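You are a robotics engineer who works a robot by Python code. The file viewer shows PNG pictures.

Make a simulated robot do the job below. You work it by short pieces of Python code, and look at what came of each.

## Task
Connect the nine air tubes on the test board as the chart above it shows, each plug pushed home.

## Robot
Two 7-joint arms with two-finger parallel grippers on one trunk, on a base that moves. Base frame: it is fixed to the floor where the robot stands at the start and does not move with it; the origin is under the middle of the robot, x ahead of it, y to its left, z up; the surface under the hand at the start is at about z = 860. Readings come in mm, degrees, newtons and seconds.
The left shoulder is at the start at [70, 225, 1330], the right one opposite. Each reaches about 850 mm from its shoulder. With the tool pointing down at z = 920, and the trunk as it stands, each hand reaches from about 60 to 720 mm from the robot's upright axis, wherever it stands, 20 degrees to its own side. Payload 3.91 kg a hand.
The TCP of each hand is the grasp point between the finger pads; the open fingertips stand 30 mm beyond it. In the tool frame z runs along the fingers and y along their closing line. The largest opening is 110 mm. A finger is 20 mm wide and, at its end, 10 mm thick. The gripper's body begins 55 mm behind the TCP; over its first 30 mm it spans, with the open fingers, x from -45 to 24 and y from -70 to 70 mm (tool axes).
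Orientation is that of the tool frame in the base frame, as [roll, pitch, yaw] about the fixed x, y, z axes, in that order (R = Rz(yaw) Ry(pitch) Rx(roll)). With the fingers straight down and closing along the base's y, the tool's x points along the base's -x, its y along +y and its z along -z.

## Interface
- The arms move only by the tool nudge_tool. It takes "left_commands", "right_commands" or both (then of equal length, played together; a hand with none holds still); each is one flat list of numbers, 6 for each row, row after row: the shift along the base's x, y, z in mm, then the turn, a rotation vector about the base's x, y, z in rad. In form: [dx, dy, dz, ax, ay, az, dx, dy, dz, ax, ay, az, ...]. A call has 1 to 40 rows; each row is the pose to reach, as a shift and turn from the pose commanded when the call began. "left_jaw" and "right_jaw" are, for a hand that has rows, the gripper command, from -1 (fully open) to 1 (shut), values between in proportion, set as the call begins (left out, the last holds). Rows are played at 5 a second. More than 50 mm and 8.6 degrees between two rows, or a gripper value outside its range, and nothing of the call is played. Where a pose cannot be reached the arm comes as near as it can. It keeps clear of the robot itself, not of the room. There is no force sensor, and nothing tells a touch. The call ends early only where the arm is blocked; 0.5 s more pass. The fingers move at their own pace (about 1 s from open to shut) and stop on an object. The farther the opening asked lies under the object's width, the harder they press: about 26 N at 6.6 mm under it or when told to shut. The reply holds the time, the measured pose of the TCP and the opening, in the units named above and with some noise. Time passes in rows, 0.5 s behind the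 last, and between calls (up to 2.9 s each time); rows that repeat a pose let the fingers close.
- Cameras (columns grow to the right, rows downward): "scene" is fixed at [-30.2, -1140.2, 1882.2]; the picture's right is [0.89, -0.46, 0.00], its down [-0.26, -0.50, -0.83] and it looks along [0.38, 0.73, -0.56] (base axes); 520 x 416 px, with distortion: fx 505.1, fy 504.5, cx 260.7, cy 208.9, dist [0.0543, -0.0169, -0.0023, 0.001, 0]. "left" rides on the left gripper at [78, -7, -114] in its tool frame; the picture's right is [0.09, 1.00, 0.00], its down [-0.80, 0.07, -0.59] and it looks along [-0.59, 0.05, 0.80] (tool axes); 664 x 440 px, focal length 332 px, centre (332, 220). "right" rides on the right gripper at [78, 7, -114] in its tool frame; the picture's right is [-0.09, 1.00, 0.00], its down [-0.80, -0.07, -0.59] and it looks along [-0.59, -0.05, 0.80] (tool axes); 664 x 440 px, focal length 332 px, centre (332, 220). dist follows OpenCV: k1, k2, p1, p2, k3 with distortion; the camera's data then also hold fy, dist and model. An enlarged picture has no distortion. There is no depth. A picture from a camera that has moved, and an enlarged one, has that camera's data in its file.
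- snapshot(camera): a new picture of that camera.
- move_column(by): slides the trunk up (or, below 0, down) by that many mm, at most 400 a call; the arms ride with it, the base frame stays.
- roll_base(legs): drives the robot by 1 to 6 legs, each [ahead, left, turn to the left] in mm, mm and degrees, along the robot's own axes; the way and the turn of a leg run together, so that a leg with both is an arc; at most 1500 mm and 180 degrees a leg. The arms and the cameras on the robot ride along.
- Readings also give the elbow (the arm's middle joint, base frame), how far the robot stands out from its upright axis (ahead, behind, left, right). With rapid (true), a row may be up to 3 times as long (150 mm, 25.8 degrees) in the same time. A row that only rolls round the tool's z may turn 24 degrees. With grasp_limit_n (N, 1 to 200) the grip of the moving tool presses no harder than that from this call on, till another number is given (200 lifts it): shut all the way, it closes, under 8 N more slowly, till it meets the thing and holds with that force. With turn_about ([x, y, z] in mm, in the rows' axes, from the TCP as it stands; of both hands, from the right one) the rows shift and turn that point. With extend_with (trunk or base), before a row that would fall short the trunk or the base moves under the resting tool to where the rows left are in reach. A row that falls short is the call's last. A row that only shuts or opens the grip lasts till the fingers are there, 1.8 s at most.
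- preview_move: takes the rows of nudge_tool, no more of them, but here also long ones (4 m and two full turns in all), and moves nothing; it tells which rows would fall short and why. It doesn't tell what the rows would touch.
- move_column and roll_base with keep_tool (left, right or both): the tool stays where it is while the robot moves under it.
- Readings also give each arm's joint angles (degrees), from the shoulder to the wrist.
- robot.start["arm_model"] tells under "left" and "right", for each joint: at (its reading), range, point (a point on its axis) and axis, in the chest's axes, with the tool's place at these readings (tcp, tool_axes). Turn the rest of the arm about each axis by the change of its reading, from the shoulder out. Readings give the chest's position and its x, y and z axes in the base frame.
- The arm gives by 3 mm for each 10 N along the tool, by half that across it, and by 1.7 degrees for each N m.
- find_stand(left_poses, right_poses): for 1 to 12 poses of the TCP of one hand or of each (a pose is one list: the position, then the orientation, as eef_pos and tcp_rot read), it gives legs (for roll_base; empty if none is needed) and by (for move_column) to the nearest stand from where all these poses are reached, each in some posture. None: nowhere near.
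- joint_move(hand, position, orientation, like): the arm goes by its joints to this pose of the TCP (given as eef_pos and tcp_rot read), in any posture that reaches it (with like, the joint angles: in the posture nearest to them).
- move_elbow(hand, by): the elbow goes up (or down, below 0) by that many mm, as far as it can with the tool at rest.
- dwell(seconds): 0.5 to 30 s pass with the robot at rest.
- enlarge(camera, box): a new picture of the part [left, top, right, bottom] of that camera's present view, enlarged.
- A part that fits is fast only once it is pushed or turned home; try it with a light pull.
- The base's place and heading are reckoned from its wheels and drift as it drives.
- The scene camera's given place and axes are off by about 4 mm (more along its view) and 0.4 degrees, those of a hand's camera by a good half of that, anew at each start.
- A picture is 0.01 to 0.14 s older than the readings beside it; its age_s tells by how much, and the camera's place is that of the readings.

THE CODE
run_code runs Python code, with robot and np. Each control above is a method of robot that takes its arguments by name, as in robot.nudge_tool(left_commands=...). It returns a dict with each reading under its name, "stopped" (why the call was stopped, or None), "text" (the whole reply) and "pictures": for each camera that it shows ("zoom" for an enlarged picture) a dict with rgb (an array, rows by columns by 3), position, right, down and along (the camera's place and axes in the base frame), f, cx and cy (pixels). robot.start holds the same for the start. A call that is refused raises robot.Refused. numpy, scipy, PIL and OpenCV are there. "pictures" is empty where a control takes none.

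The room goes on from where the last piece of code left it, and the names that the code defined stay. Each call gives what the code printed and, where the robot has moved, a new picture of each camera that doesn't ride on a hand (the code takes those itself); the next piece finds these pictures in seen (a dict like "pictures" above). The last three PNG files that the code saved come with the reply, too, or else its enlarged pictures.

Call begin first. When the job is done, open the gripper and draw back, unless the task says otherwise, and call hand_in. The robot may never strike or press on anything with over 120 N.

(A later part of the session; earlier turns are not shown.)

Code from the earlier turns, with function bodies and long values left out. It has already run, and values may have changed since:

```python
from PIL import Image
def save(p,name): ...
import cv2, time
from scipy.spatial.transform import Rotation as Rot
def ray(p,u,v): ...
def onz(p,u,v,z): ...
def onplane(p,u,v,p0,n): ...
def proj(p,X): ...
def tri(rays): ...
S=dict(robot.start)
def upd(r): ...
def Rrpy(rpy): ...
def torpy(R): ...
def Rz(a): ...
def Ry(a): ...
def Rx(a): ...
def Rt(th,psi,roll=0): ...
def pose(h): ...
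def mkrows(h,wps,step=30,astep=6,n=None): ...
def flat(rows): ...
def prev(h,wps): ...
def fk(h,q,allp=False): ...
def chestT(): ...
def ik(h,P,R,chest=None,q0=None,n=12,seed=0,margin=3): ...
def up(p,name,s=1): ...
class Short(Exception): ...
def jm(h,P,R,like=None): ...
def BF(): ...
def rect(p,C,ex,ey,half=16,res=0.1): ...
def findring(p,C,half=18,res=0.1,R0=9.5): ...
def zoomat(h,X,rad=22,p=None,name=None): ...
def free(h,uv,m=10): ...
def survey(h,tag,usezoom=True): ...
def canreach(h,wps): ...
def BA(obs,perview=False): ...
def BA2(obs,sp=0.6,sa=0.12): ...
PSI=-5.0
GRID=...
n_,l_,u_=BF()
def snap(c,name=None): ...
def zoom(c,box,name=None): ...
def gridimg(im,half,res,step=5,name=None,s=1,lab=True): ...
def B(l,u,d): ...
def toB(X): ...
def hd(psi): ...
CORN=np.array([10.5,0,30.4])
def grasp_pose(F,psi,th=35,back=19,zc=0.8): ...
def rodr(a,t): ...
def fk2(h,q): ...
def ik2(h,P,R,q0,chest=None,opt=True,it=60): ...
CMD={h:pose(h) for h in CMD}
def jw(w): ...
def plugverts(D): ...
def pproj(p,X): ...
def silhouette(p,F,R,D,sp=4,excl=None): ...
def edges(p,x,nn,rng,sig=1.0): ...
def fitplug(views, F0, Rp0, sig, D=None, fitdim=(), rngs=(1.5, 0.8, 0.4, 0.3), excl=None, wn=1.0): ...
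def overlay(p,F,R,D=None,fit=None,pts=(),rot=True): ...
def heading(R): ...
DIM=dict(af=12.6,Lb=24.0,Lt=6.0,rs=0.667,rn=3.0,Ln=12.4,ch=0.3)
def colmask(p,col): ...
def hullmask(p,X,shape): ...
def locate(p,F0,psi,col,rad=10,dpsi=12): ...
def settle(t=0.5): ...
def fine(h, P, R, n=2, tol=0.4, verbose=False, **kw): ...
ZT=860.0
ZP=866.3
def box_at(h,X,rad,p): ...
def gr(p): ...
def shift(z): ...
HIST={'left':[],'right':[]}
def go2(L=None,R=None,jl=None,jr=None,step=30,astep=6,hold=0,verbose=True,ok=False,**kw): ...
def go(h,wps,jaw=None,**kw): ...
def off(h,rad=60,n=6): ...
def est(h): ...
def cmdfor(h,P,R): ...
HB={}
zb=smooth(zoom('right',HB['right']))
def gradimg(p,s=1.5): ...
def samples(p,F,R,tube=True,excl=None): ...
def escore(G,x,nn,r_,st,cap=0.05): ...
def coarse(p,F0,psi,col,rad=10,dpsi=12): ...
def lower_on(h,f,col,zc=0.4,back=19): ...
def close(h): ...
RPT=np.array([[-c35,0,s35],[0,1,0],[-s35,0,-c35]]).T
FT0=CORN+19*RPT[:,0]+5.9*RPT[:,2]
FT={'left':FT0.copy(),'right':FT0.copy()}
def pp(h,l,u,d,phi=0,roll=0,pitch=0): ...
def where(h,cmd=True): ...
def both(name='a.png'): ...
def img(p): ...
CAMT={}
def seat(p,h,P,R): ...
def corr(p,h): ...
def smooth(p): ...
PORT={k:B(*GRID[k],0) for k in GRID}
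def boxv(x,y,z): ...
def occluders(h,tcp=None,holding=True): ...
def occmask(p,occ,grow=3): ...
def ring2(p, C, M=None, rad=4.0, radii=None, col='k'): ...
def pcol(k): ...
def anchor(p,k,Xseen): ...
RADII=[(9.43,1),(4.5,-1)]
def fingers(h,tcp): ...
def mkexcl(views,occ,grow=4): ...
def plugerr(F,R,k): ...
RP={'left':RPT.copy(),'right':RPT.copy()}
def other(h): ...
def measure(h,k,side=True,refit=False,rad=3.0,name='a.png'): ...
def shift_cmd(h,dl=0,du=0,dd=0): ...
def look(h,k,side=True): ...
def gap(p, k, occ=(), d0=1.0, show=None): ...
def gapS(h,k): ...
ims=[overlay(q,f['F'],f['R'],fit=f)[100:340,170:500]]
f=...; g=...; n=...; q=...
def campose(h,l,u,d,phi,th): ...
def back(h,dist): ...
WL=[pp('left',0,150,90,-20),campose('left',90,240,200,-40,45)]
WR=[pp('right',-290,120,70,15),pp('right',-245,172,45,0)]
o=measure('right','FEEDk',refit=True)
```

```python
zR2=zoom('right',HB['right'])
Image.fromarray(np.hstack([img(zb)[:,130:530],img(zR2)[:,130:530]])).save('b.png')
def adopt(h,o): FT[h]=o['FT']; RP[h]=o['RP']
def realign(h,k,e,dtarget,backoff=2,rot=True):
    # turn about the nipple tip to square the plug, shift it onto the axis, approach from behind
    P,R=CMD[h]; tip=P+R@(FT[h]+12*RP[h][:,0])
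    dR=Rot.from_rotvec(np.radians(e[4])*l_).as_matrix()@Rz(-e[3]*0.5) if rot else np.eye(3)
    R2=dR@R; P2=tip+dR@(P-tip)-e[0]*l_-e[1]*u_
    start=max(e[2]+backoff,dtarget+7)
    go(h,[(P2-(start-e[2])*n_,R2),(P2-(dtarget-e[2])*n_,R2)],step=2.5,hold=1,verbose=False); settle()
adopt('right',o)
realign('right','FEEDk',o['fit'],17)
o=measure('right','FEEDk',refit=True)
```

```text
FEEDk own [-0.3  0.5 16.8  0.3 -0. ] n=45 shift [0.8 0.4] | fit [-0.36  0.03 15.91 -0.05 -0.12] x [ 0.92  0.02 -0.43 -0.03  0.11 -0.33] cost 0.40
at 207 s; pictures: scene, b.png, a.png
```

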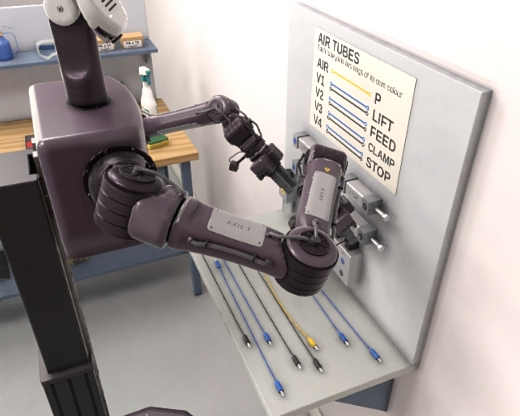

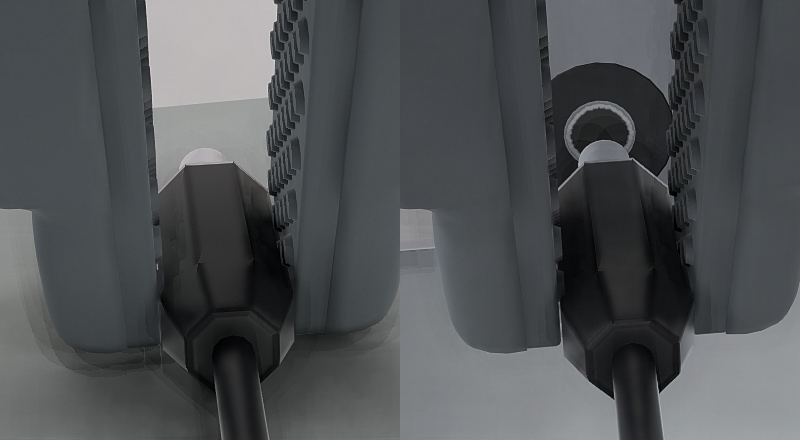

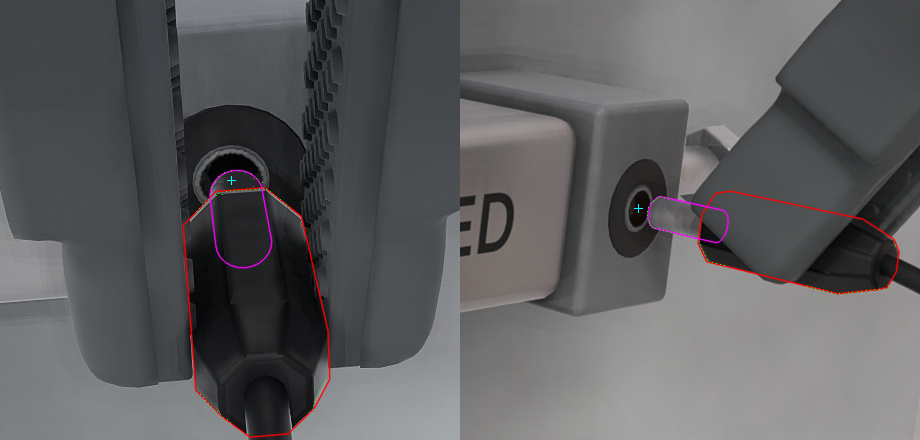

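```python
def push(h,k,e,over=4.0,side=True):
    P,R=CMD[h]; P=P-e[0]*l_*0.7-e[1]*u_*0.7; Pz=P+(e[2]-0.5)*n_   # command at which the plug just sits home
    go(h,[(P+2*n_,R),(Pz+over*n_,R)],step=1.5,hold=2,verbose=False)
    print('pushed: lag',round(float((CMD[h][0]-pose(h)[0])@n_),1))
    return Pz,R
def gapim(h,k):
    g,n,f,q=gapS(h,k); return g,np.hstack([img(zoomat(h,PORT[k]-n_*10,rad=20))[80:380,200:460],overlay(q,f['F'],f['R'],fit=f)[80:380,130:530]])
adopt('right',o)
Pz,Rz_=push('right','FEEDk',o['fit'])
g1,im1=gapim('right','FEEDk')
go('right',(Pz-2.5*n_,Rz_),step=1.5,hold=1)
g2,im2=gapim('right','FEEDk'); print(g1,g2)
Image.fromarray(cv2.resize(np.vstack([im1,im2]),None,fx=1.5,fy=1.5)).save('a.png')
```

```text
pushed: lag 7.0
right at [ 628.7 -353.5 1140.7] err [ 1.2 -0.6  1.3] ang [ 0.2 -0.   0.3] w 11.5 q [ 71.  33. -74.  93. -75. -42. 138.]
3.2768747615811056 1.7011559304730655
at 212 s; pictures: scene, a.png
```

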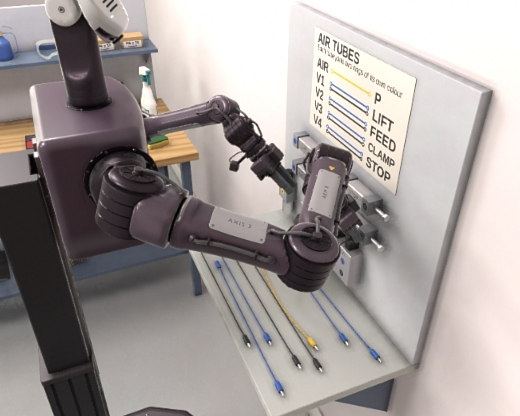

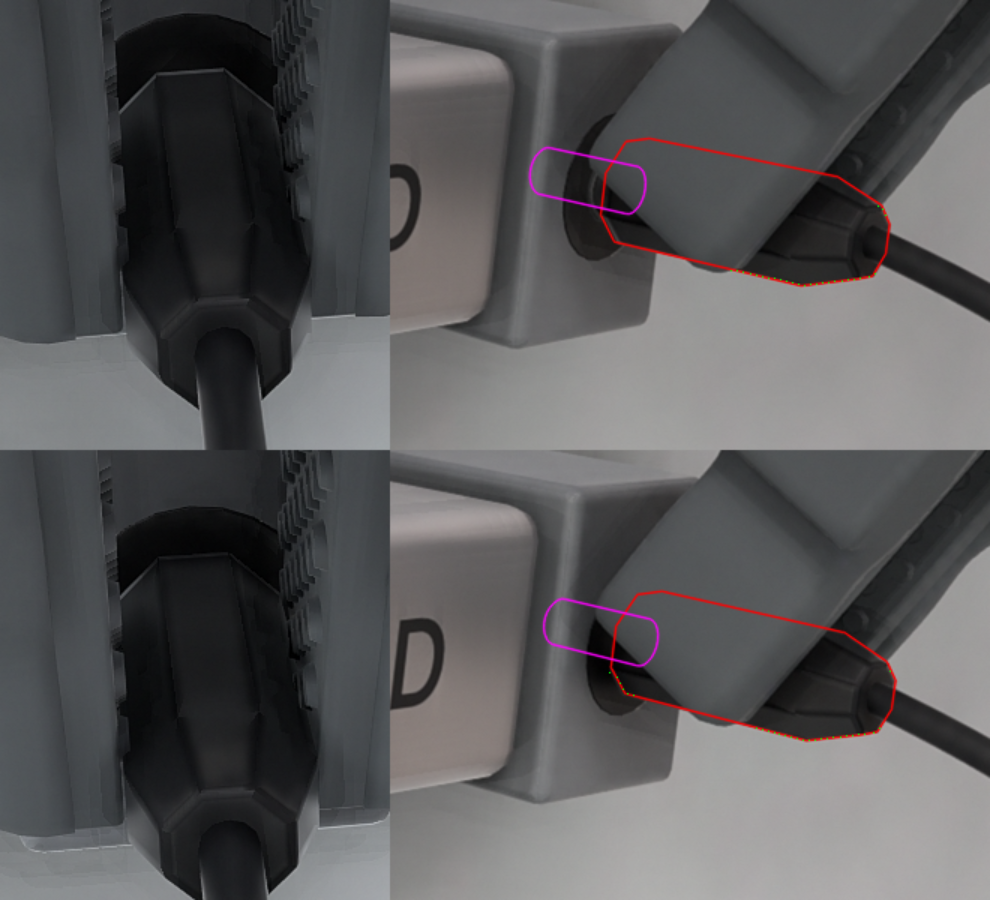

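```python
bxS=box_at('left',PORT['FEEDk']-n_*12,20,snap('left'))
ims=[img(zoom('left',bxS))[120:330,130:530]]
for ov in (3,6,-2.5):
    go('right',(Pz+ov*n_,Rz_),step=1.5,hold=3)
    ims.append(img(zoom('left',bxS))[120:330,130:530])
Image.fromarray(cv2.resize(np.vstack([np.hstack(ims[:2]),np.hstack(ims[2:])]),None,fx=1.6,fy=1.6,interpolation=cv2.INTER_CUBIC)).save('a.png')
def relshift(a,b,box):
    x0,y0,x1,y1=box; C=cv2.matchTemplate(b[y0-15:y1+15,x0-15:x1+15].astype(np.float32),a[y0:y1,x0:x1].astype(np.float32),cv2.TM_CCOEFF_NORMED); j,i=np.unravel_index(C.argmax(),C.shape)
    f=lambda a,b,c:(a-c)/(2*(a-2*b+c)); return np.array([i+f(*C[j,i-1:i+2]),j+f(*C[j-1:j+2,i])])-15
for b in ims[1:]: print(relshift(ims[0],b,(270,90,340,170))-relshift(ims[0],b,(20,40,110,190)))
```

```text
right at [ 629.  -353.5 1141. ] err [-4.  -0.2  1.6] ang [-0.   0.4  0.2] w 11.5 q [ 71.  32. -74.  92. -75. -42. 138.]
right at [ 631.1 -353.7 1140.8] err [-4.9 -0.1  1.4] ang [-0.   0.6  0.3] w 11.5 q [ 71.  32. -73.  91. -75. -42. 137.]
right at [ 630.7 -353.6 1140.3] err [ 3.2 -0.7  0.9] ang [-0.  -0.2  0. ] w 11.5 q [ 70.  33. -73.  93. -75. -43. 138.]
[-1.6 -1.9]
Traceback (most recent call last):
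  File "code54", line 11, in <module>
    for b in ims[1:]: print(relshift(ims[0],b,(270,90,340,170))-relshift(ims[0],b,(20,40,110,190)))
                            ~~~~~~~~^^^^^^^^^^^^^^^^^^^^^^^^^^^
  File "code54", line 10, in relshift
    f=lambda a,b,c:(a-c)/(2*(a-2*b+c)); return np.array([i+f(*C[j,i-1:i+2]),j+f(*C[j-1:j+2,i])])-15
                                                           ~^^^^^^^^^^^^^^^
TypeError: relshift.<locals>.<lambda>() missing 3 required positional arguments: 'a', 'b', and 'c'
at 216 s; pictures: scene, a.png
```

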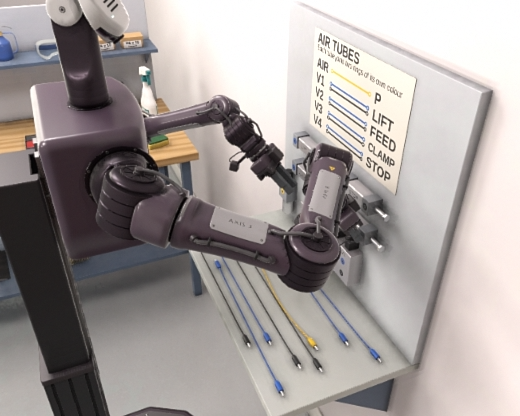

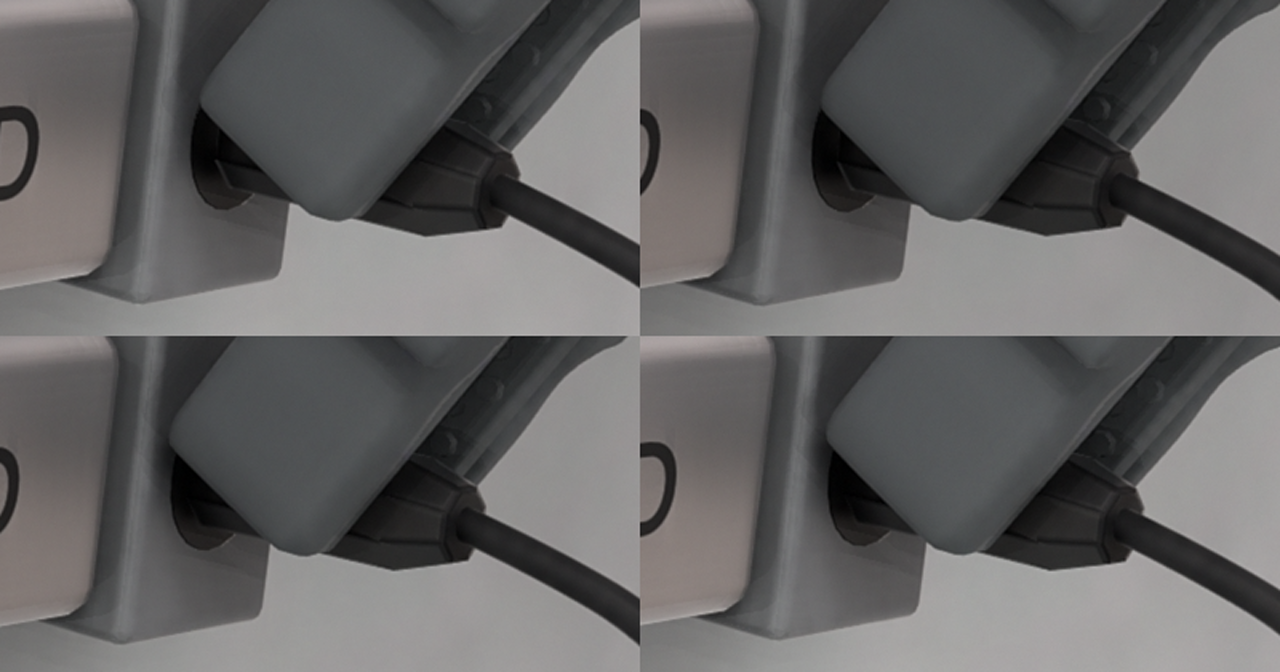

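```python
def relshift(a,b,box,r=30):
    x0,y0,x1,y1=box; bb=cv2.copyMakeBorder(b,r,r,r,r,cv2.BORDER_REPLICATE)
    C=cv2.matchTemplate(bb[y0:y1+2*r,x0:x1+2*r].astype(np.float32),a[y0:y1,x0:x1].astype(np.float32),cv2.TM_CCOEFF_NORMED); j,i=np.unravel_index(C[1:-1,1:-1].argmax(),(2*r-1,2*r-1)); j+=1;i+=1
    f=lambda a,b,c:(a-c)/(2*(a-2*b+c)); return np.array([i+f(*C[j,i-1:i+2]),j+f(*C[j-1:j+2,i])])-r
for ov in (8.5,0):
    go('right',(Pz+ov*n_,Rz_),step=1.5,hold=3)
    ims.append(img(zoom('left',bxS))[120:330,130:530])
for b in ims[1:]: print(relshift(ims[0],b,(270,90,340,170))-relshift(ims[0],b,(30,40,110,190)))
go('right',CMD['right'],jaw=jw(26),hold=5)
go('right',[back('right',25),back('right',70)],step=12)
settle()
z=zoomat('left',PORT['FEEDk']-n_*12,rad=20); g,n,f,q=gap(z,'FEEDk',d0=0.5); print(g,n,f['x'])
Image.fromarray(cv2.resize(np.vstack([img(q)[120:330,130:530],overlay(q,f['F'],f['R'],fit=f)[120:330,130:530]]),None,fx=2,fy=2,interpolation=cv2.INTER_CUBIC)).save('a.png')
```

```text
right at [ 631.2 -353.7 1140.9] err [-7.3  0.1  1.5] ang [-0.2  0.9  0.2] w 11.5 q [ 71.  32. -73.  90. -75. -42. 137.]
right at [ 630.8 -353.7 1140.4] err [ 0.8 -0.6  1. ] ang [0.  0.1 0.1] w 11.5 q [ 70.  33. -73.  93. -75. -43. 138.]
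[-1.7 -1.9]
[-9.  -4.2]
[-8.4 -1.2]
[-9.6 -4.7]
[-8.3 -2.1]
right at [ 629.9 -353.1 1140.6] err [-0.1 -0.   1.2] ang [-0.1  0.1  0.1] w 26.4 q [ 70.  32. -73.  93. -75. -43. 138.]
right at [ 591.4 -350.9 1199.4] err [-1.4 -1.3  0.8] ang [0.  0.1 0.1] w 26.4 q [ 84.  36. -80. 104. -84. -34. 154.]
0.13473653141293632 46 [ 0.4 -0.3  0.   4.8  0.2 -3.1]
at 225 s; pictures: scene, a.png
```

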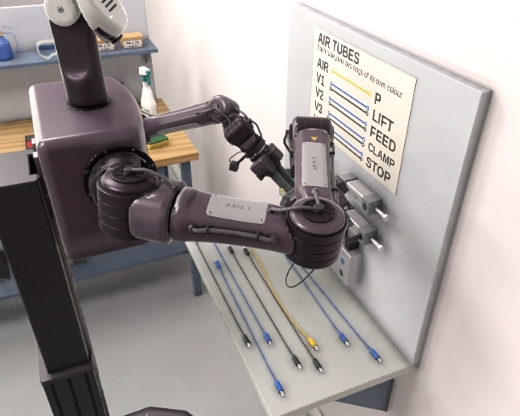

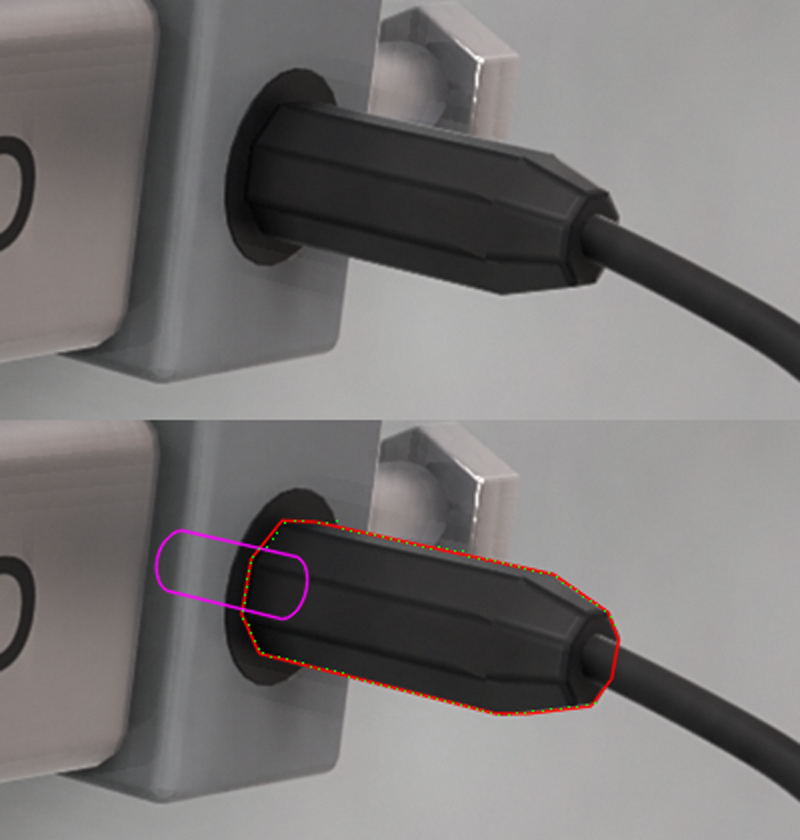

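```python
WL=[campose('left',150,180,220,-40,40),campose('left',190,90,190,-40,38)]
WR=[pp('right',-330,200,110,15),campose('right',-480,150,260,35,35)]
if go2(WL,WR,preview=True): go2(WL,WR,step=25,astep=5)
settle()
pl,pr=both('b.png')
out=[]
for h in('left','right'):
    z=zoomat(h,PORT['V2k']-n_*12,rad=20); g,n,f,q=gap(z,'V2k',d0=0.5); print(g,n,f['x'])
    out.append(np.vstack([img(q)[120:330,160:500],overlay(q,f['F'],f['R'],fit=f)[120:330,160:500]]))
Image.fromarray(cv2.resize(np.hstack(out),None,fx=2,fy=2,interpolation=cv2.INTER_CUBIC)).save('a.png')
zoom('scene',[190,150,420,400],'c.png');
```

```text
left at [605.8   5.2 989.5] err [0.4 0.1 0.4] ang [ 0.2 -0.   0.1] w 25.4 q [ 16.  49. -30.  89. -46. -16.  46.]
right at [ 492.9 -508.1 1045.9] err [-0.9 -1.3  1.1] ang [-0.1 -0.   0.1] w 26.4 q [ 61.  79. -92. 112. -27. -11.  76.]
0.8139723810838161 45 [-0.3 -0.2 -0.  12.1 -0.2 -2.6]
0.4022391600402339 43 [ 0.1  0.2 -0.  -9.3 -0.8  2. ]
at 228 s; pictures: scene, b.png, a.png, c.png
```

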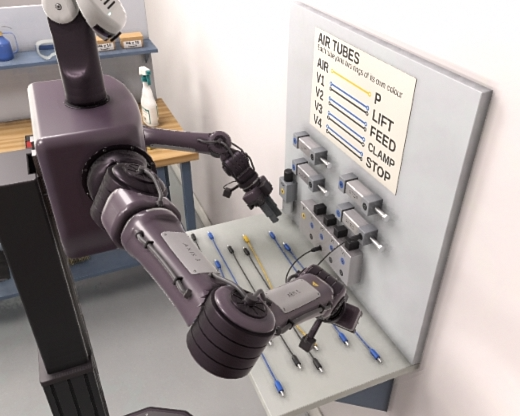

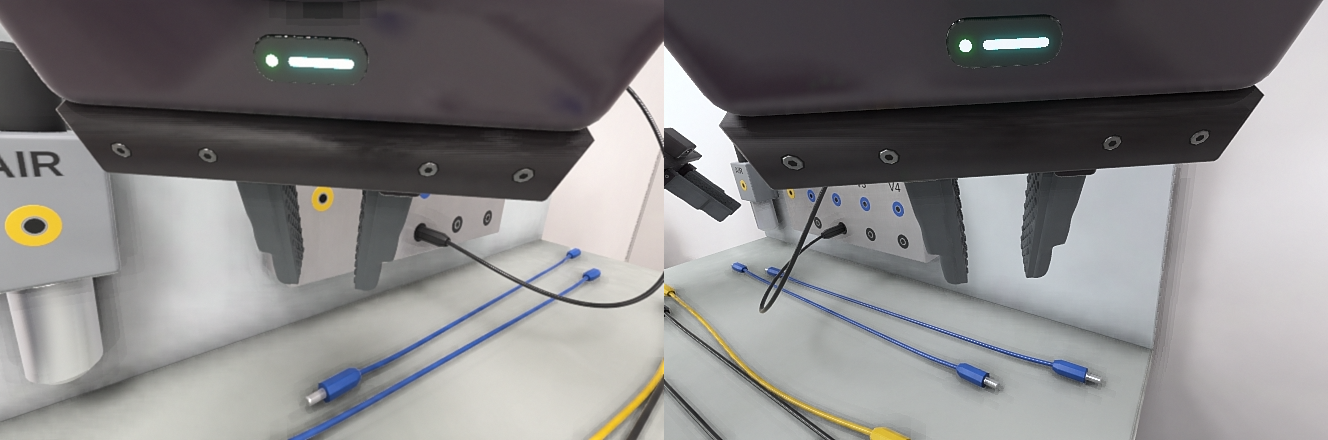

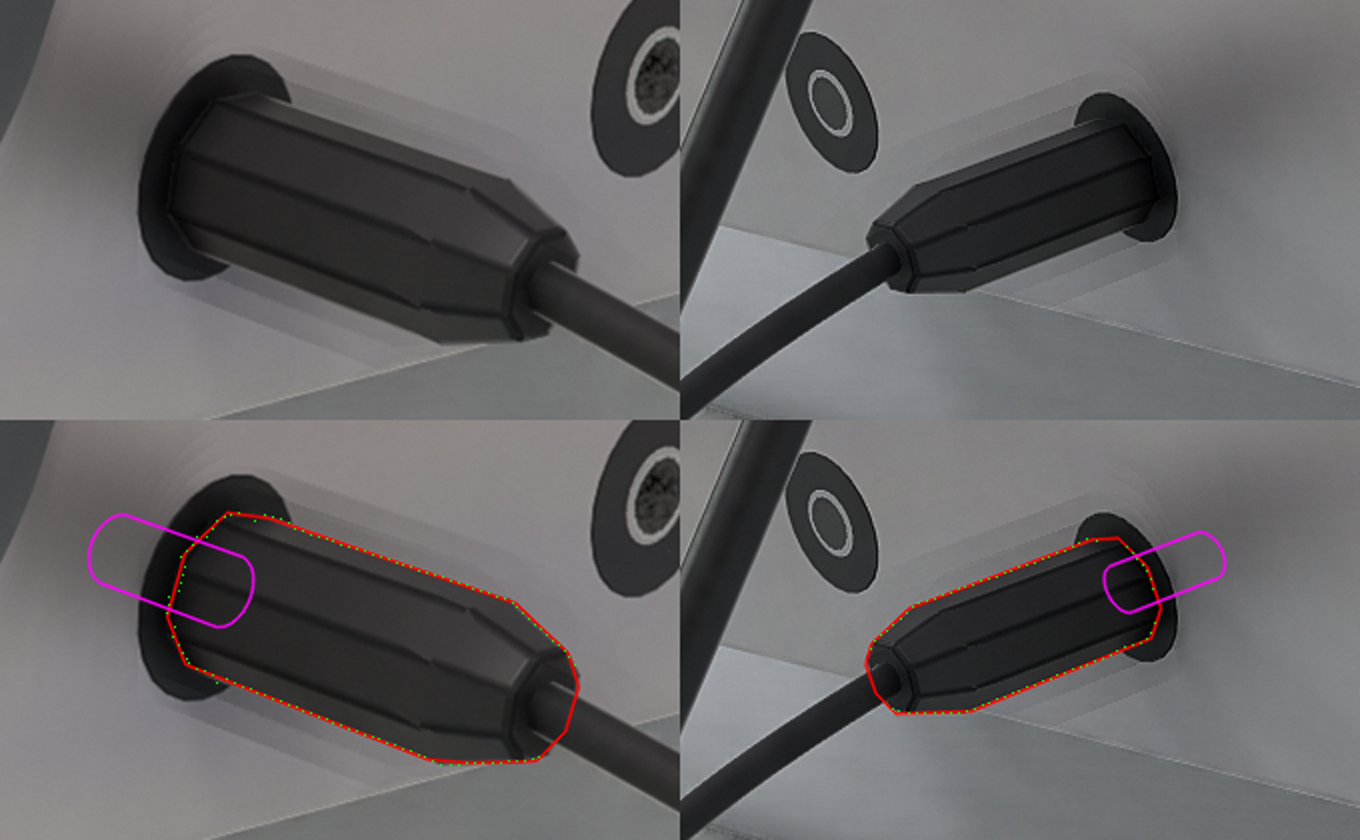

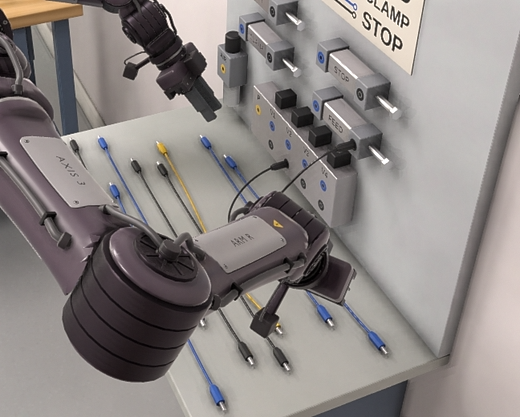

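```python
from scipy.optimize import minimize
LT=440.
def rod(A,ta,Bp,tb,Lg=150,N=22,L=None,x0=None,obst=None):
    # A,Bp: rear faces of the plugs; ta,tb: directions in which the tube leaves them
    L=L or LT; h=L/N; s=np.linspace(0,1,N+1)[:,None]
    if x0 is None:
        for k in np.linspace(100,900,30):
            x0=(2*s**3-3*s**2+1)*A+(s**3-2*s**2+s)*k*ta+(-2*s**3+3*s**2)*Bp-(s**3-s**2)*k*tb
            if np.linalg.norm(np.diff(x0,axis=0),axis=1).sum()>L: break
    def fg(v):
        X=np.vstack([A,v.reshape(-1,3),Bp]); D=np.diff(X,axis=0); ln=np.linalg.norm(D,axis=1); T=np.vstack([ta,D/h,-tb])
        w=np.r_[2,np.ones(N-1),2][:,None]; K=np.diff(T,axis=0); E=(w*K*K).sum()/(2*h)
        gT=np.zeros_like(T); gT[1:]+=w*K/h; gT[:-1]-=w*K/h; gD=gT[1:-1]/h
        E+=0.5*0.05*((ln-h)**2).sum(); gD+=0.05*((ln-h)/ln)[:,None]*D
        g=np.zeros_like(X); g[1:]+=gD; g[:-1]-=gD
        E+=h/Lg**3*X[:,2].sum(); g[:,2]+=h/Lg**3
        pen=np.maximum(0,ZT+2-X[:,2]); E+=0.005*(pen**2).sum(); g[:,2]-=0.01*pen
        return E*1e3,g[1:-1].ravel()*1e3
    r=minimize(fg,x0[1:-1].ravel(),jac=True,method='L-BFGS-B',options=dict(maxiter=3000,maxfun=6000,ftol=1e-14,gtol=1e-6))
    return np.vstack([A,r.x.reshape(-1,3),Bp])
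def loop(k1,k2,**kw): return rod(PORT[k1]-30.3*n_,-n_,PORT[k2]-30.3*n_,-n_,**kw)
def drawline(im,p,X,col,rot=False):
    ok=((X-p['position'])@p['along'])>10; uv=pproj(p,X)
    for i in range(len(X)-1):
        if ok[i] and ok[i+1]: cv2.line(im,tuple(np.round(uv[i]*16).astype(int).clip(-1e6,1e6).astype(int).tolist()),tuple(np.round(uv[i+1]*16).astype(int).clip(-1e6,1e6).astype(int).tolist()),col,1,cv2.LINE_AA,4)
go('right',campose('right',-520,260,420,38,25),step=30)
settle()
pl,pr=snap('left'),snap('right'); ims=[np.asarray(x['rgb']).astype(np.uint8).copy() for x in(pl,pr)]
for Lg,col in((80,(255,0,0)),(110,(0,200,0)),(150,(255,0,255))):
    X=loop('V2k','FEEDk',Lg=Lg); print(Lg,toB(X)[::3])
    for im,p in zip(ims,(pl,pr)): drawline(im,p,X,col)
Image.fromarray(np.hstack([i[::-1,::-1] for i in ims])).save('a.png')
```

```text
right at [ 317.6 -530.9 1135. ] err [-1.3  1.4  2.3] ang [-0.  -0.   0.5] w 26.4 q [ 68. 115. -90. 144. -46.  -4.  75.]
80 [[ -60.     0.    30.3]
 [ -76.2  -21.2   82.5]
 [-120.8  -44.6  113.3]
 [-177.8  -35.   123.7]
 [-218.4    7.7  117.8]
 [-236.8   63.   104.7]
 [-243.1  119.5   85.8]
 [-244.9  166.2   49.4]]
110 [[ -60.     0.    30.3]
 [ -72.3   -8.4   87.9]
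 [-108.8  -13.5  134.5]
 [-159.2    3.8  160.1]
 [-203.4   43.4  159. ]
 [-230.    92.   137.1]
 [-241.7  138.   100.7]
 [-244.9  169.    50.1]]
150 [[ -60.     0.    30.3]
 [ -69.1   -0.4   89.4]
 [ -97.4    8.5  141. ]
 [-140.3   34.3  172.9]
 [-184.5   73.8  175.5]
 [-218.2  116.   150.5]
 [-237.5  150.9  106.2]
 [-244.6  170.4   50.2]]
at 232 s; pictures: scene, a.png
```

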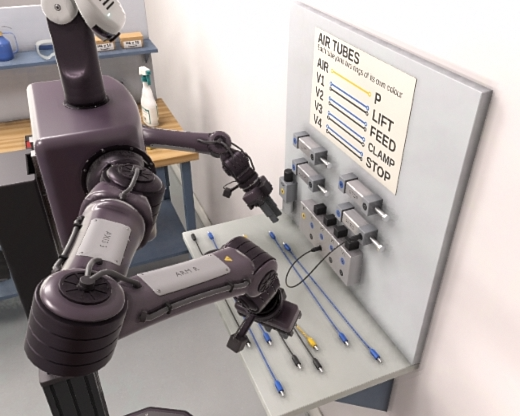

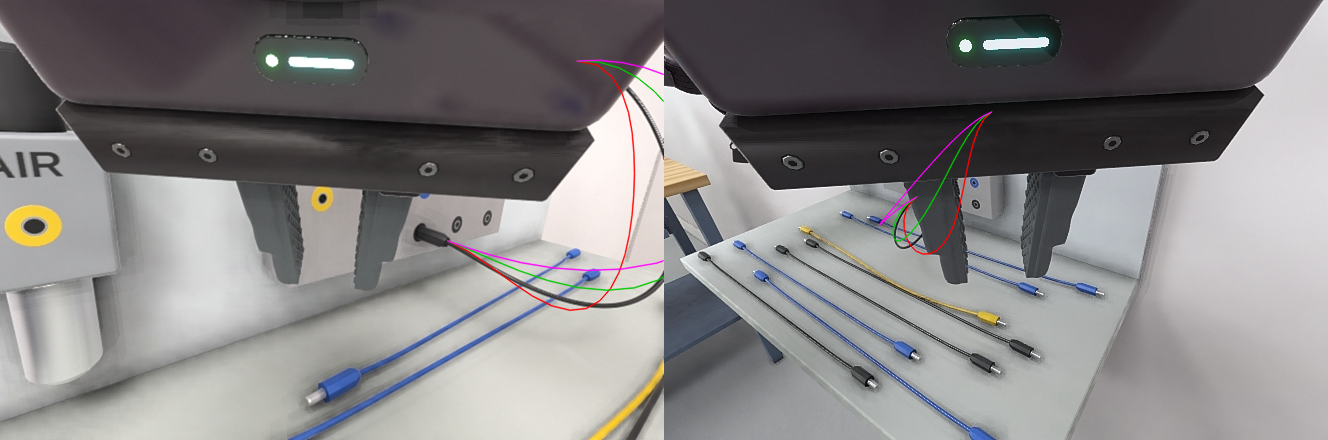

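```python
PAIRS={'2k':('V2k','FEEDk'),'3k':('V3k','CLAMPk'),'1k':('V1k','LIFTk'),'4k':('V4k','STOPk'),'2b':('V2b','FEEDb'),'3b':('V3b','CLAMPb'),'1b':('V1b','LIFTb'),'4b':('V4b','STOPb'),'y':('P','AIR')}
LG=99
def dens(X,k=3): return np.vstack([X[:-1]+(X[1:]-X[:-1])*s for s in np.arange(k)/k])
LOOPS={t:loop(*PAIRS[t],Lg=LG) for t in PAIRS}
GB=[((-10.5,10.5),(-20,20),(-55,30)),((-45,24),(-56,56),(-115,-55)),((-60,-40),(-25,25),(-140,-90)),((-42,42),(-42,42),(-230,-115)),((70,108),(-22,22),(-145,-103)),((30,80),(-10,10),(-138,-118))]
def sd(X,P,R,boxes=GB,lateral=True):
    T=(X-P)@R; o=[]
    for bx_ in boxes:
        b=np.array(bx_,float); q=np.abs(T-b.mean(1))-(b[:,1]-b[:,0])/2
        o.append(np.linalg.norm(np.maximum(q,0),axis=1)+np.minimum(q.max(1),0))
    return np.min(o,0)
def pp0(l,u,d,phi=0,roll=0,pitch=0):
    R=Rz(PSI+phi)@Ry(-pitch)@Rx(roll)@RPT.T; return B(l,u,d)-R@FT0,R
def intr(k,t,roll):
    X=dens(LOOPS[t]); c=min(sd(X,*pp0(*GRID[k],d,0,roll)).min() for d in(0,25,50,80,110,150))
    pl_=np.vstack([[PORT[kk]-n_*d for d in(5,15,25,35)] for kk in PAIRS[t]]); hard=sd(pl_,*pp0(*GRID[k],0,0,roll)).min()-7
    return c,hard
ROLLS=[-60,-45,-30,-15,0,15,30,45,60]
IN={(k,t,r):intr(k,t,r) for t0 in PAIRS for k in PAIRS[t0] for t in PAIRS if t!=t0 for r in ROLLS}
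def cost(k,done):
    best=None
    for r in ROLLS:
        c=sum(max(0,8-IN[k,t,r][0])+5*max(0,8-IN[k,t,r][1]) for t in done)+abs(r)*0.2
        if best is None or c<best[0]: best=(c,r)
    return best
from functools import lru_cache
@lru_cache(None)
def bestorder(done):
    rem=[t for t in PAIRS if t not in done]
    if not rem: return 0,()
    o=[]
    for t in rem:
        cs=[cost(k,done) for k in PAIRS[t]]; c,seq=bestorder(tuple(sorted(done+(t,)))); o.append((c+cs[0][0]+cs[1][0],((t,[(round(a),b) for a,b in cs]),)+seq))
    return min(o,key=lambda x:x[0])
print(bestorder(('2k',)))
for t in PAIRS:
    if t!='2k': print(t,[cost(k,('2k',)) for k in PAIRS[t]],round(bestorder(tuple(sorted(('2k',t))))[0]), 'max d',toB(LOOPS[t])[:,2].max().round(),'min u',toB(LOOPS[t])[:,1].min().round())
print('roll +30 puts the wrist at l',toB(pp0(0,0,0,0,30)[0])[0])
```

```text
(np.float64(68.46908514841225), (('4k', [(10, -15), (0, 0)]), ('y', [(0, 0), (0, 0)]), ('3k', [(0, 0), (0, 0)]), ('1k', [(18, 15), (0, 0)]), ('3b', [(0, 0), (0, 0)]), ('1b', [(15, 30), (0, 0)]), ('4b', [(3, -15), (0, 0)]), ('2b', [(0, 0), (23, -45)])))
3k [(0.0, 0), (0.0, 0)] 75 max d 161.0 min u -28.0
1k [(0.0, 0), (0.0, 0)] 78 max d 174.0 min u -2.0
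4k [(np.float64(10.127403258983083), -15), (0.0, 0)] 58 max d 168.0 min u -2.0
2b [(0.0, 0), (0.0, 0)] 134 max d 176.0 min u -10.0
3b [(0.0, 0), (0.0, 0)] 148 max d 137.0 min u 12.0
1b [(0.0, 0), (0.0, 0)] 118 max d 161.0 min u 33.0
4b [(3.0, -15), (0.0, 0)] 141 max d 183.0 min u 31.0
y [(0.0, 0), (0.0, 0)] 68 max d 152.0 min u -80.0
roll +30 puts the wrist at l -12.512387364035659
at 232 s; pictures: none, as the robot has not moved
```

```python
FT['left']=FT0+1.0*RPT[:,0]; RP['left']=RPT.copy()
Pq,Rq=pp('left',-59.3,-1.4,1.5)
WL=[pp('left',40,70,90,-20),(Pq-60*Rq[:,2],Rq)]
WR=[campose('right',-500,200,330,38,30),campose('right',-470,140,230,38,35)]
if go2(WL,WR,preview=True): go2(WL,WR,step=25,astep=5)
go('left',(Pq,Rq),step=8,hold=1)
bxS=box_at('right',PORT['V2k']-n_*12,20,snap('right'))
Image.fromarray(np.hstack([img(zoom('left',HB['left'])),img(zoom('right',bxS))])).save('a.png')
```

```text
left at [ 606.7 -167.1 1017.5] err [-1.2 -2.1  1.7] ang [-0.  -0.1  0. ] w 25.4 q [ 25.  25. -48.  94. -22. -68.  72.]
right at [ 519.4 -493.9 1037.1] err [-1.9 -0.5  2.3] ang [-0.2  0.1  0.2] w 26.4 q [ 62.  72. -91. 107. -30.  -9.  75.]
left at [ 642.4 -168.5  967.4] err [ 0.2 -0.5  0.7] ang [0.2 0.1 0.1] w 25.4 q [ 31.  22. -54.  80. -17. -59.  72.]
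at 237 s; pictures: scene, a.png
```

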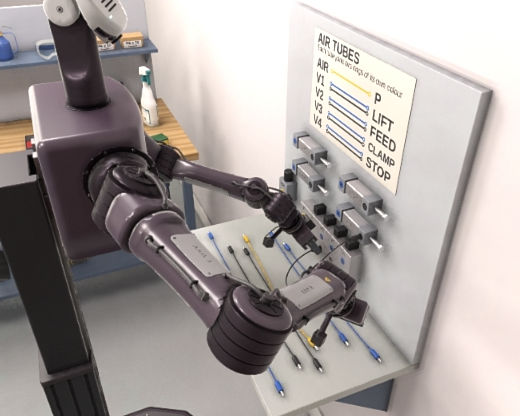

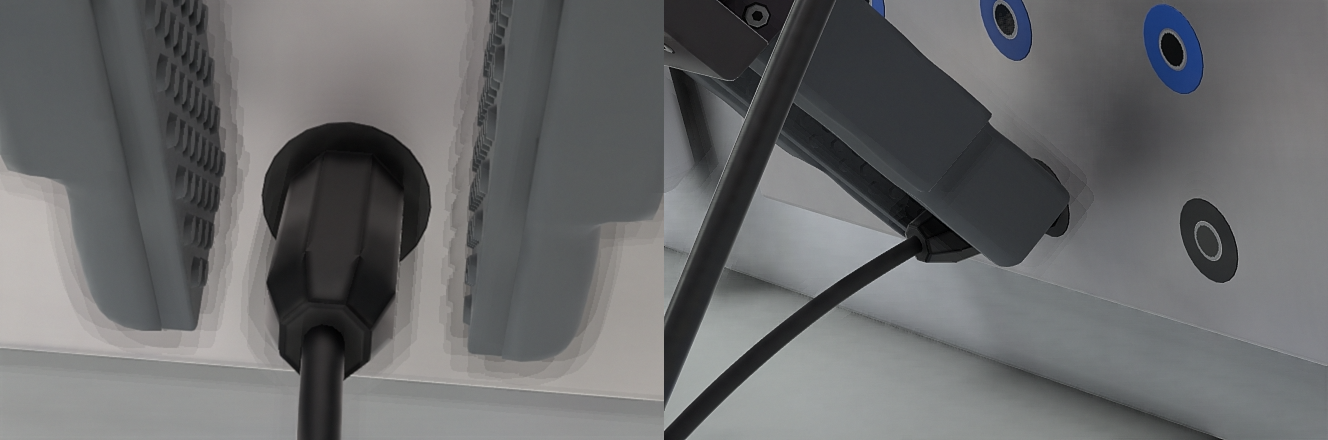

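```python
go('left',CMD['left'],jaw=1,hold=6)
ims=[img(zoom('right',bxS))]
for ov in (4,7,0):
    go('left',(Pq+ov*n_,Rq),step=1.5,hold=3)
    ims.append(img(zoom('right',bxS)))
    print(relshift(ims[0],ims[-1],(235,235,290,270))-relshift(ims[0],ims[-1],(505,190,585,290)))
go('left',CMD['left'],jaw=jw(26),hold=5)
go('left',[back('left',30),back('left',80)],step=12)
z=zoomat('right',PORT['V2k']-n_*12,rad=20); g,n,f,q=gap(z,'V2k',d0=0.5); print(g,n,f['x'])
WL=[pp('left',60,90,130,-10),campose('left',-20,170,330,0,5)]
WR=[pp('right',-360,100,120,10),campose('right',-350,170,330,0,5)]
if go2(WL,WR,preview=True): go2(WL,WR,step=25,astep=5)
settle(); pl,pr=both('a.png')
```

```text
left at [ 640.9 -168.8  968.2] err [-1.3 -0.8  1.5] ang [0.2 0.2 0.1] w 11.7 q [ 31.  22. -54.  80. -18. -59.  72.]
left at [ 641.3 -169.   968.3] err [-4.9 -0.7  1.6] ang [0.4 0.5 0.1] w 11.7 q [ 31.  21. -54.  79. -18. -59.  71.]
[ 2.  -1.4]
left at [ 642.5 -168.6  968.4] err [-6.7  0.   1.7] ang [0.5 0.6 0.1] w 11.7 q [ 31.  21. -53.  79. -18. -59.  71.]
[ 3.1 -1.4]
left at [ 642.3 -168.4  968.1] err [ 0.1 -0.4  1.4] ang [0.2 0.2 0.2] w 11.7 q [ 31.  22. -54.  80. -18. -59.  71.]
[ 3.1 -0.2]
left at [ 642.2 -167.9  967.6] err [0.  0.1 0.9] ang [-0.  -0.1  0.1] w 25.4 q [ 31.  22. -54.  80. -17. -58.  71.]
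left at [ 597.2 -165.3 1034.6] err [ 0.7 -1.3  2.4] ang [-0.  -0.1  0.1] w 25.4 q [ 23.  25. -45.  99. -25. -71.  73.]
0.0864982189554302 26 [ 0.4  0.1 -0.1 -7.2 -1.1  0.8]
left at [ 437.  -104.  1004.3] err [ 1.  -1.6  1.2] ang [0.2 0.1 0.1] w 25.4 q [ 53.  39. -78. 108. -84. -35. 154.]
right at [ 407.7 -446.5 1006.1] err [ 0.5 -0.9  0.6] ang [ 0.1 -0.   0.2] w 26.4 q [ 62.  58. -90. 114. -71. -27. 142.]
at 251 s; pictures: scene, a.png
```

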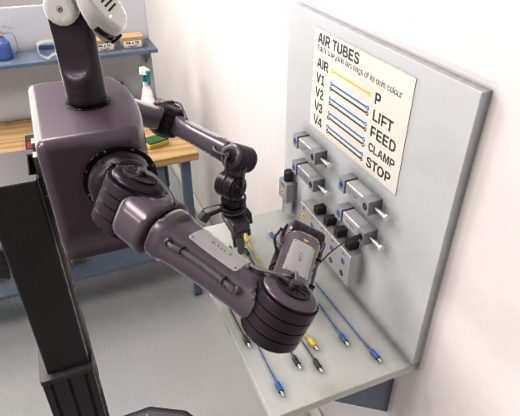

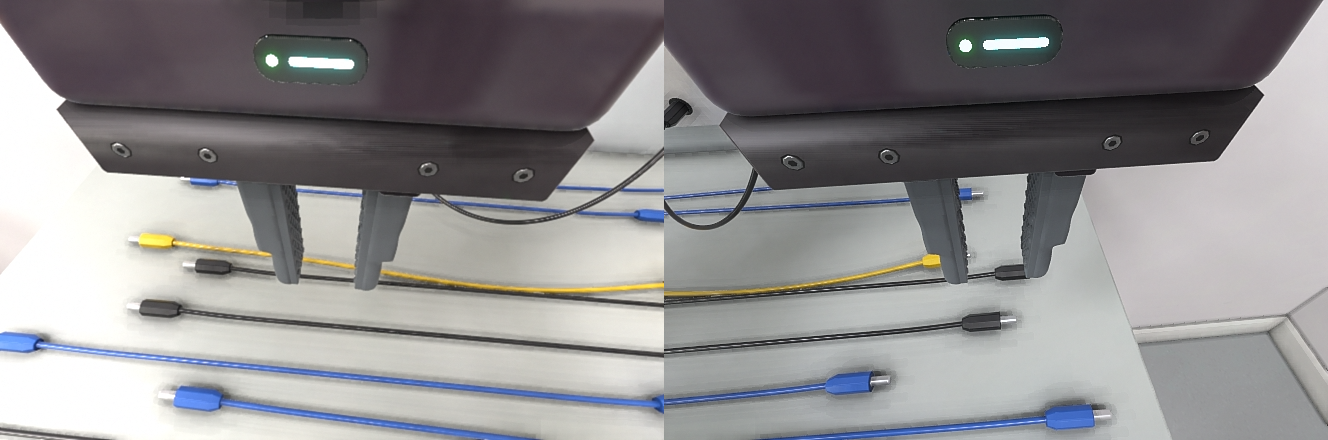

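```python
DONE=['2k']
def clear(h,wps,done=None,n=6):
    # least distance of the gripper model from the modelled loops and plugs, and from the port plane, along a path
    done=DONE if done is None else done
    X=np.vstack([dens(LOOPS[t]) for t in done]); PLG=np.array([PORT[k]-n_*d for t in done for k in PAIRS[t] for d in(5,15,25)])
    Vx=np.vstack([boxv(*b) for b in GB]); p0,Ra=CMD[h]; out=[]
    for P,R in wps:
        rv=Rot.from_matrix(R@Ra.T).as_rotvec(); m=[]
        for s in np.arange(1,n+1)/n:
            Pi=p0+(P-p0)*s; Ri=Rot.from_rotvec(rv*s).as_matrix()@Ra; b=toB(Pi+Vx@Ri.T)
            m.append((sd(X,Pi,Ri).min()-2,sd(PLG,Pi,Ri).min()-7,b[:,2].min(),b[:,1].min()+83))
        out.append(np.min(m,0).round()); p0,Ra=P,R
    print(h,'clear (loop,plug,plane,table):',[tuple(int(v) for v in o) for o in out])
def hoverpath(h,F,psi,dz=45):
    P,R=grasp_pose(F,psi); b=toB(np.array([F[0],F[1],ZP])); sg=1 if h=='left' else -1
    return [pp0(b[0]-sg*20,40,max(b[2],170)-10,sg*10),pp0(b[0]-sg*5,10,max(b[2],170)-5,sg*50),(P+[0,0,dz],R)]
def elbow_low(h,target=1230):
    dz=target-S[h+'_elbow'][2]
    if dz<-25: upd(robot.move_elbow(hand=h,by=float(dz))); HIST[h]=[]
    print(h,np.round(S[h+'_joint angles']),S[h+'_elbow'])
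G5={'left':([511,12],85),'right':([470,-488],-95)}
W={h:hoverpath(h,*G5[h]) for h in G5}
for h in W: clear(h,W[h])
go2(W['left'][:1],W['right'][:1],jl=jw(20),jr=jw(20),hold=2)
for h in W: elbow_low(h)
if go2(W['left'][1:],W['right'][1:],preview=True): go2(W['left'][1:],W['right'][1:],step=25,astep=6,hold=1)
settle(); pl,pr=both('b.png')
def find(h,F,psi,col,rad=10,dpsi=10):
    z=zoomat(h,np.array([F[0],F[1],ZP])-13*hd(psi),rad=28); f=locate(z,F,psi,col,rad,dpsi)
    print(h,'plug',f['F'],round(f['psi'],1),'score',round(f['score'],2),'board',toB(f['F'])); f['im']=overlay(z,f['F'],f['R'],f['D'],f); return f
FF={h:find(h,*G5[h],'k') for h in G5}
Image.fromarray(np.hstack([FF[h]['im'] for h in FF])).save('a.png')
```

```text
left clear (loop,plug,plane,table): [(139, 184, 165, 112), (144, 174, 143, 87), (60, 123, 121, 46)]
right clear (loop,plug,plane,table): [(99, 163, 163, 114), (72, 145, 141, 87), (2, 100, 118, 46)]
left at [ 491.9  -12.4 1009.7] err [ 0.4 -1.2  1.6] ang [0.1 0.  0.2] w 20.6 q [ 52.  63. -92. 121. -32. -59. 126.]
right at [ 454.5 -463.5 1009.1] err [-0.3 -1.8  1. ] ang [-0.1  0.1  0.1] w 20.5 q [ 58.  65. -99. 121. -30. -57. 126.]
left [ -4.  52. -35. 121. -13. -65.  78.] [157.0, 252.2, 1233.5]
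right [ -6.  52. -31. 121. -15. -63.  79.] [74.5, -651.8, 1234.8]
left at [508.9 -16.4 937.9] err [ 0.3 -0.7  1.2] ang [-0.1  0.3 -0. ] w 20.6 q [  20.   24.  -55.   84.   24. -105.  111.]
right at [ 471.5 -459.6  937.7] err [-0.9  0.7  1. ] ang [0.  0.4 0.1] w 20.5 q [  19.   25.  -53.   85.   22. -104.  111.]
left plug [512.9  12.3 866.3] 85.2 score 0.76 board [109.  -76.7 174.8]
right plug [ 469.  -485.3  866.3] -95.0 score 0.74 board [-390.5  -76.7  175.3]
at 261 s; pictures: scene, b.png, a.png
```

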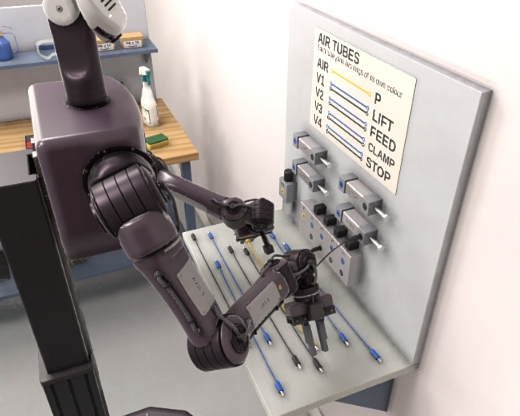

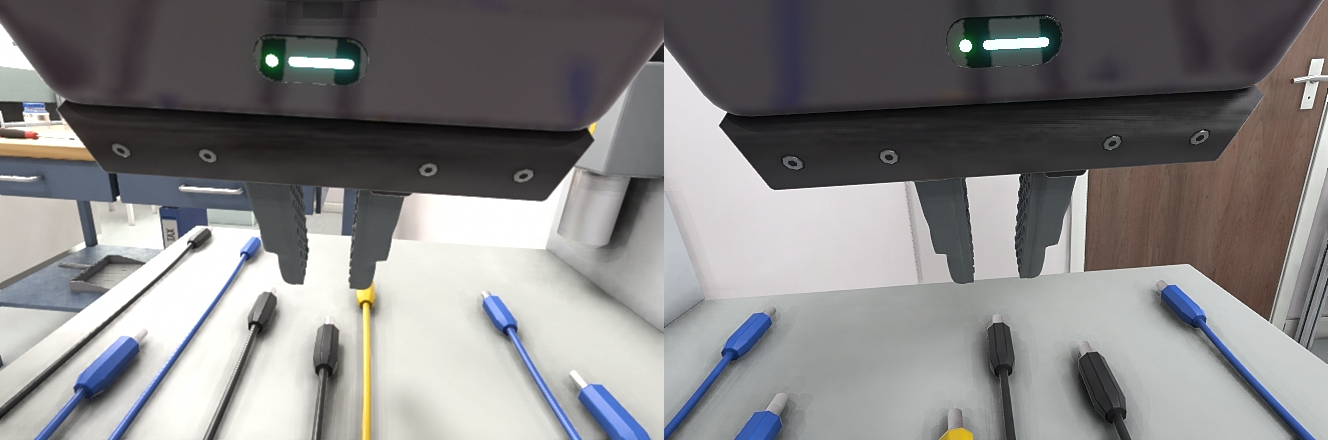

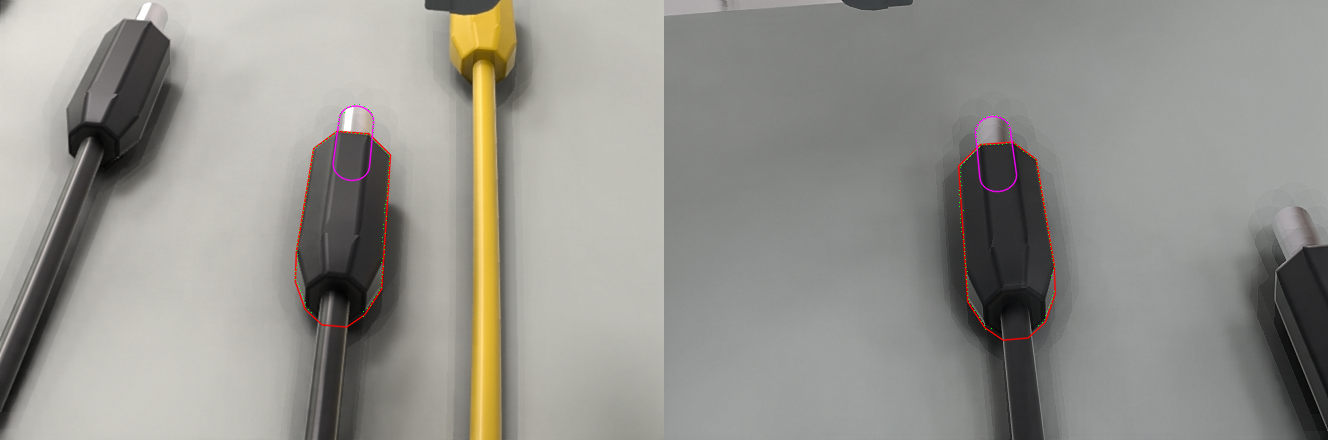

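```python
def grab(h,f,col):
    f2,im=lower_on(h,f,col,zc=0.4,back=19.5); z=close(h)
    FT[h]=CORN+19.5*RPT[:,0]+5.9*RPT[:,2]; RP[h]=RPT.copy()
    P_,R_=z['tcp']; return np.hstack([im[:,50:350],im[:,450:750],overlay(z,P_+R_@FT[h],R_@RPT)[:,130:530]])
ims=[grab(h,FF[h],'k') for h in('left','right')]
Image.fromarray(np.vstack(ims)).save('a.png')
```

```text
left plug [512.8  13.1 866.3] 85.1 score 0.81
left at [510.  -15.  893.4] err [ 0.2 -1.1  3.3] ang [-0.1  0.   0.5] w 20.6 q [ 19.  20. -54.  75.  24. -98. 111.]
left at [509.1 -15.3 891. ] err [-0.7 -1.4  0.9] ang [ 0.  0. -0.] w 11.5 q [ 19.  20. -54.  75.  24. -97. 111.]
right plug [ 469.8 -483.8  866.3] -94.8 score 0.73
right at [ 474.4 -455.5  891.2] err [ 1.2 -0.8  1.5] ang [ 0.4  0.2 -0.2] w 20.5 q [ 18.  20. -53.  75.  23. -97. 112.]
right at [ 473.9 -456.   891.3] err [ 0.7 -1.3  1.6] ang [0.3 0.2 0.5] w 11.6 q [ 18.  21. -53.  76.  23. -97. 112.]
at 275 s; pictures: scene, a.png
```

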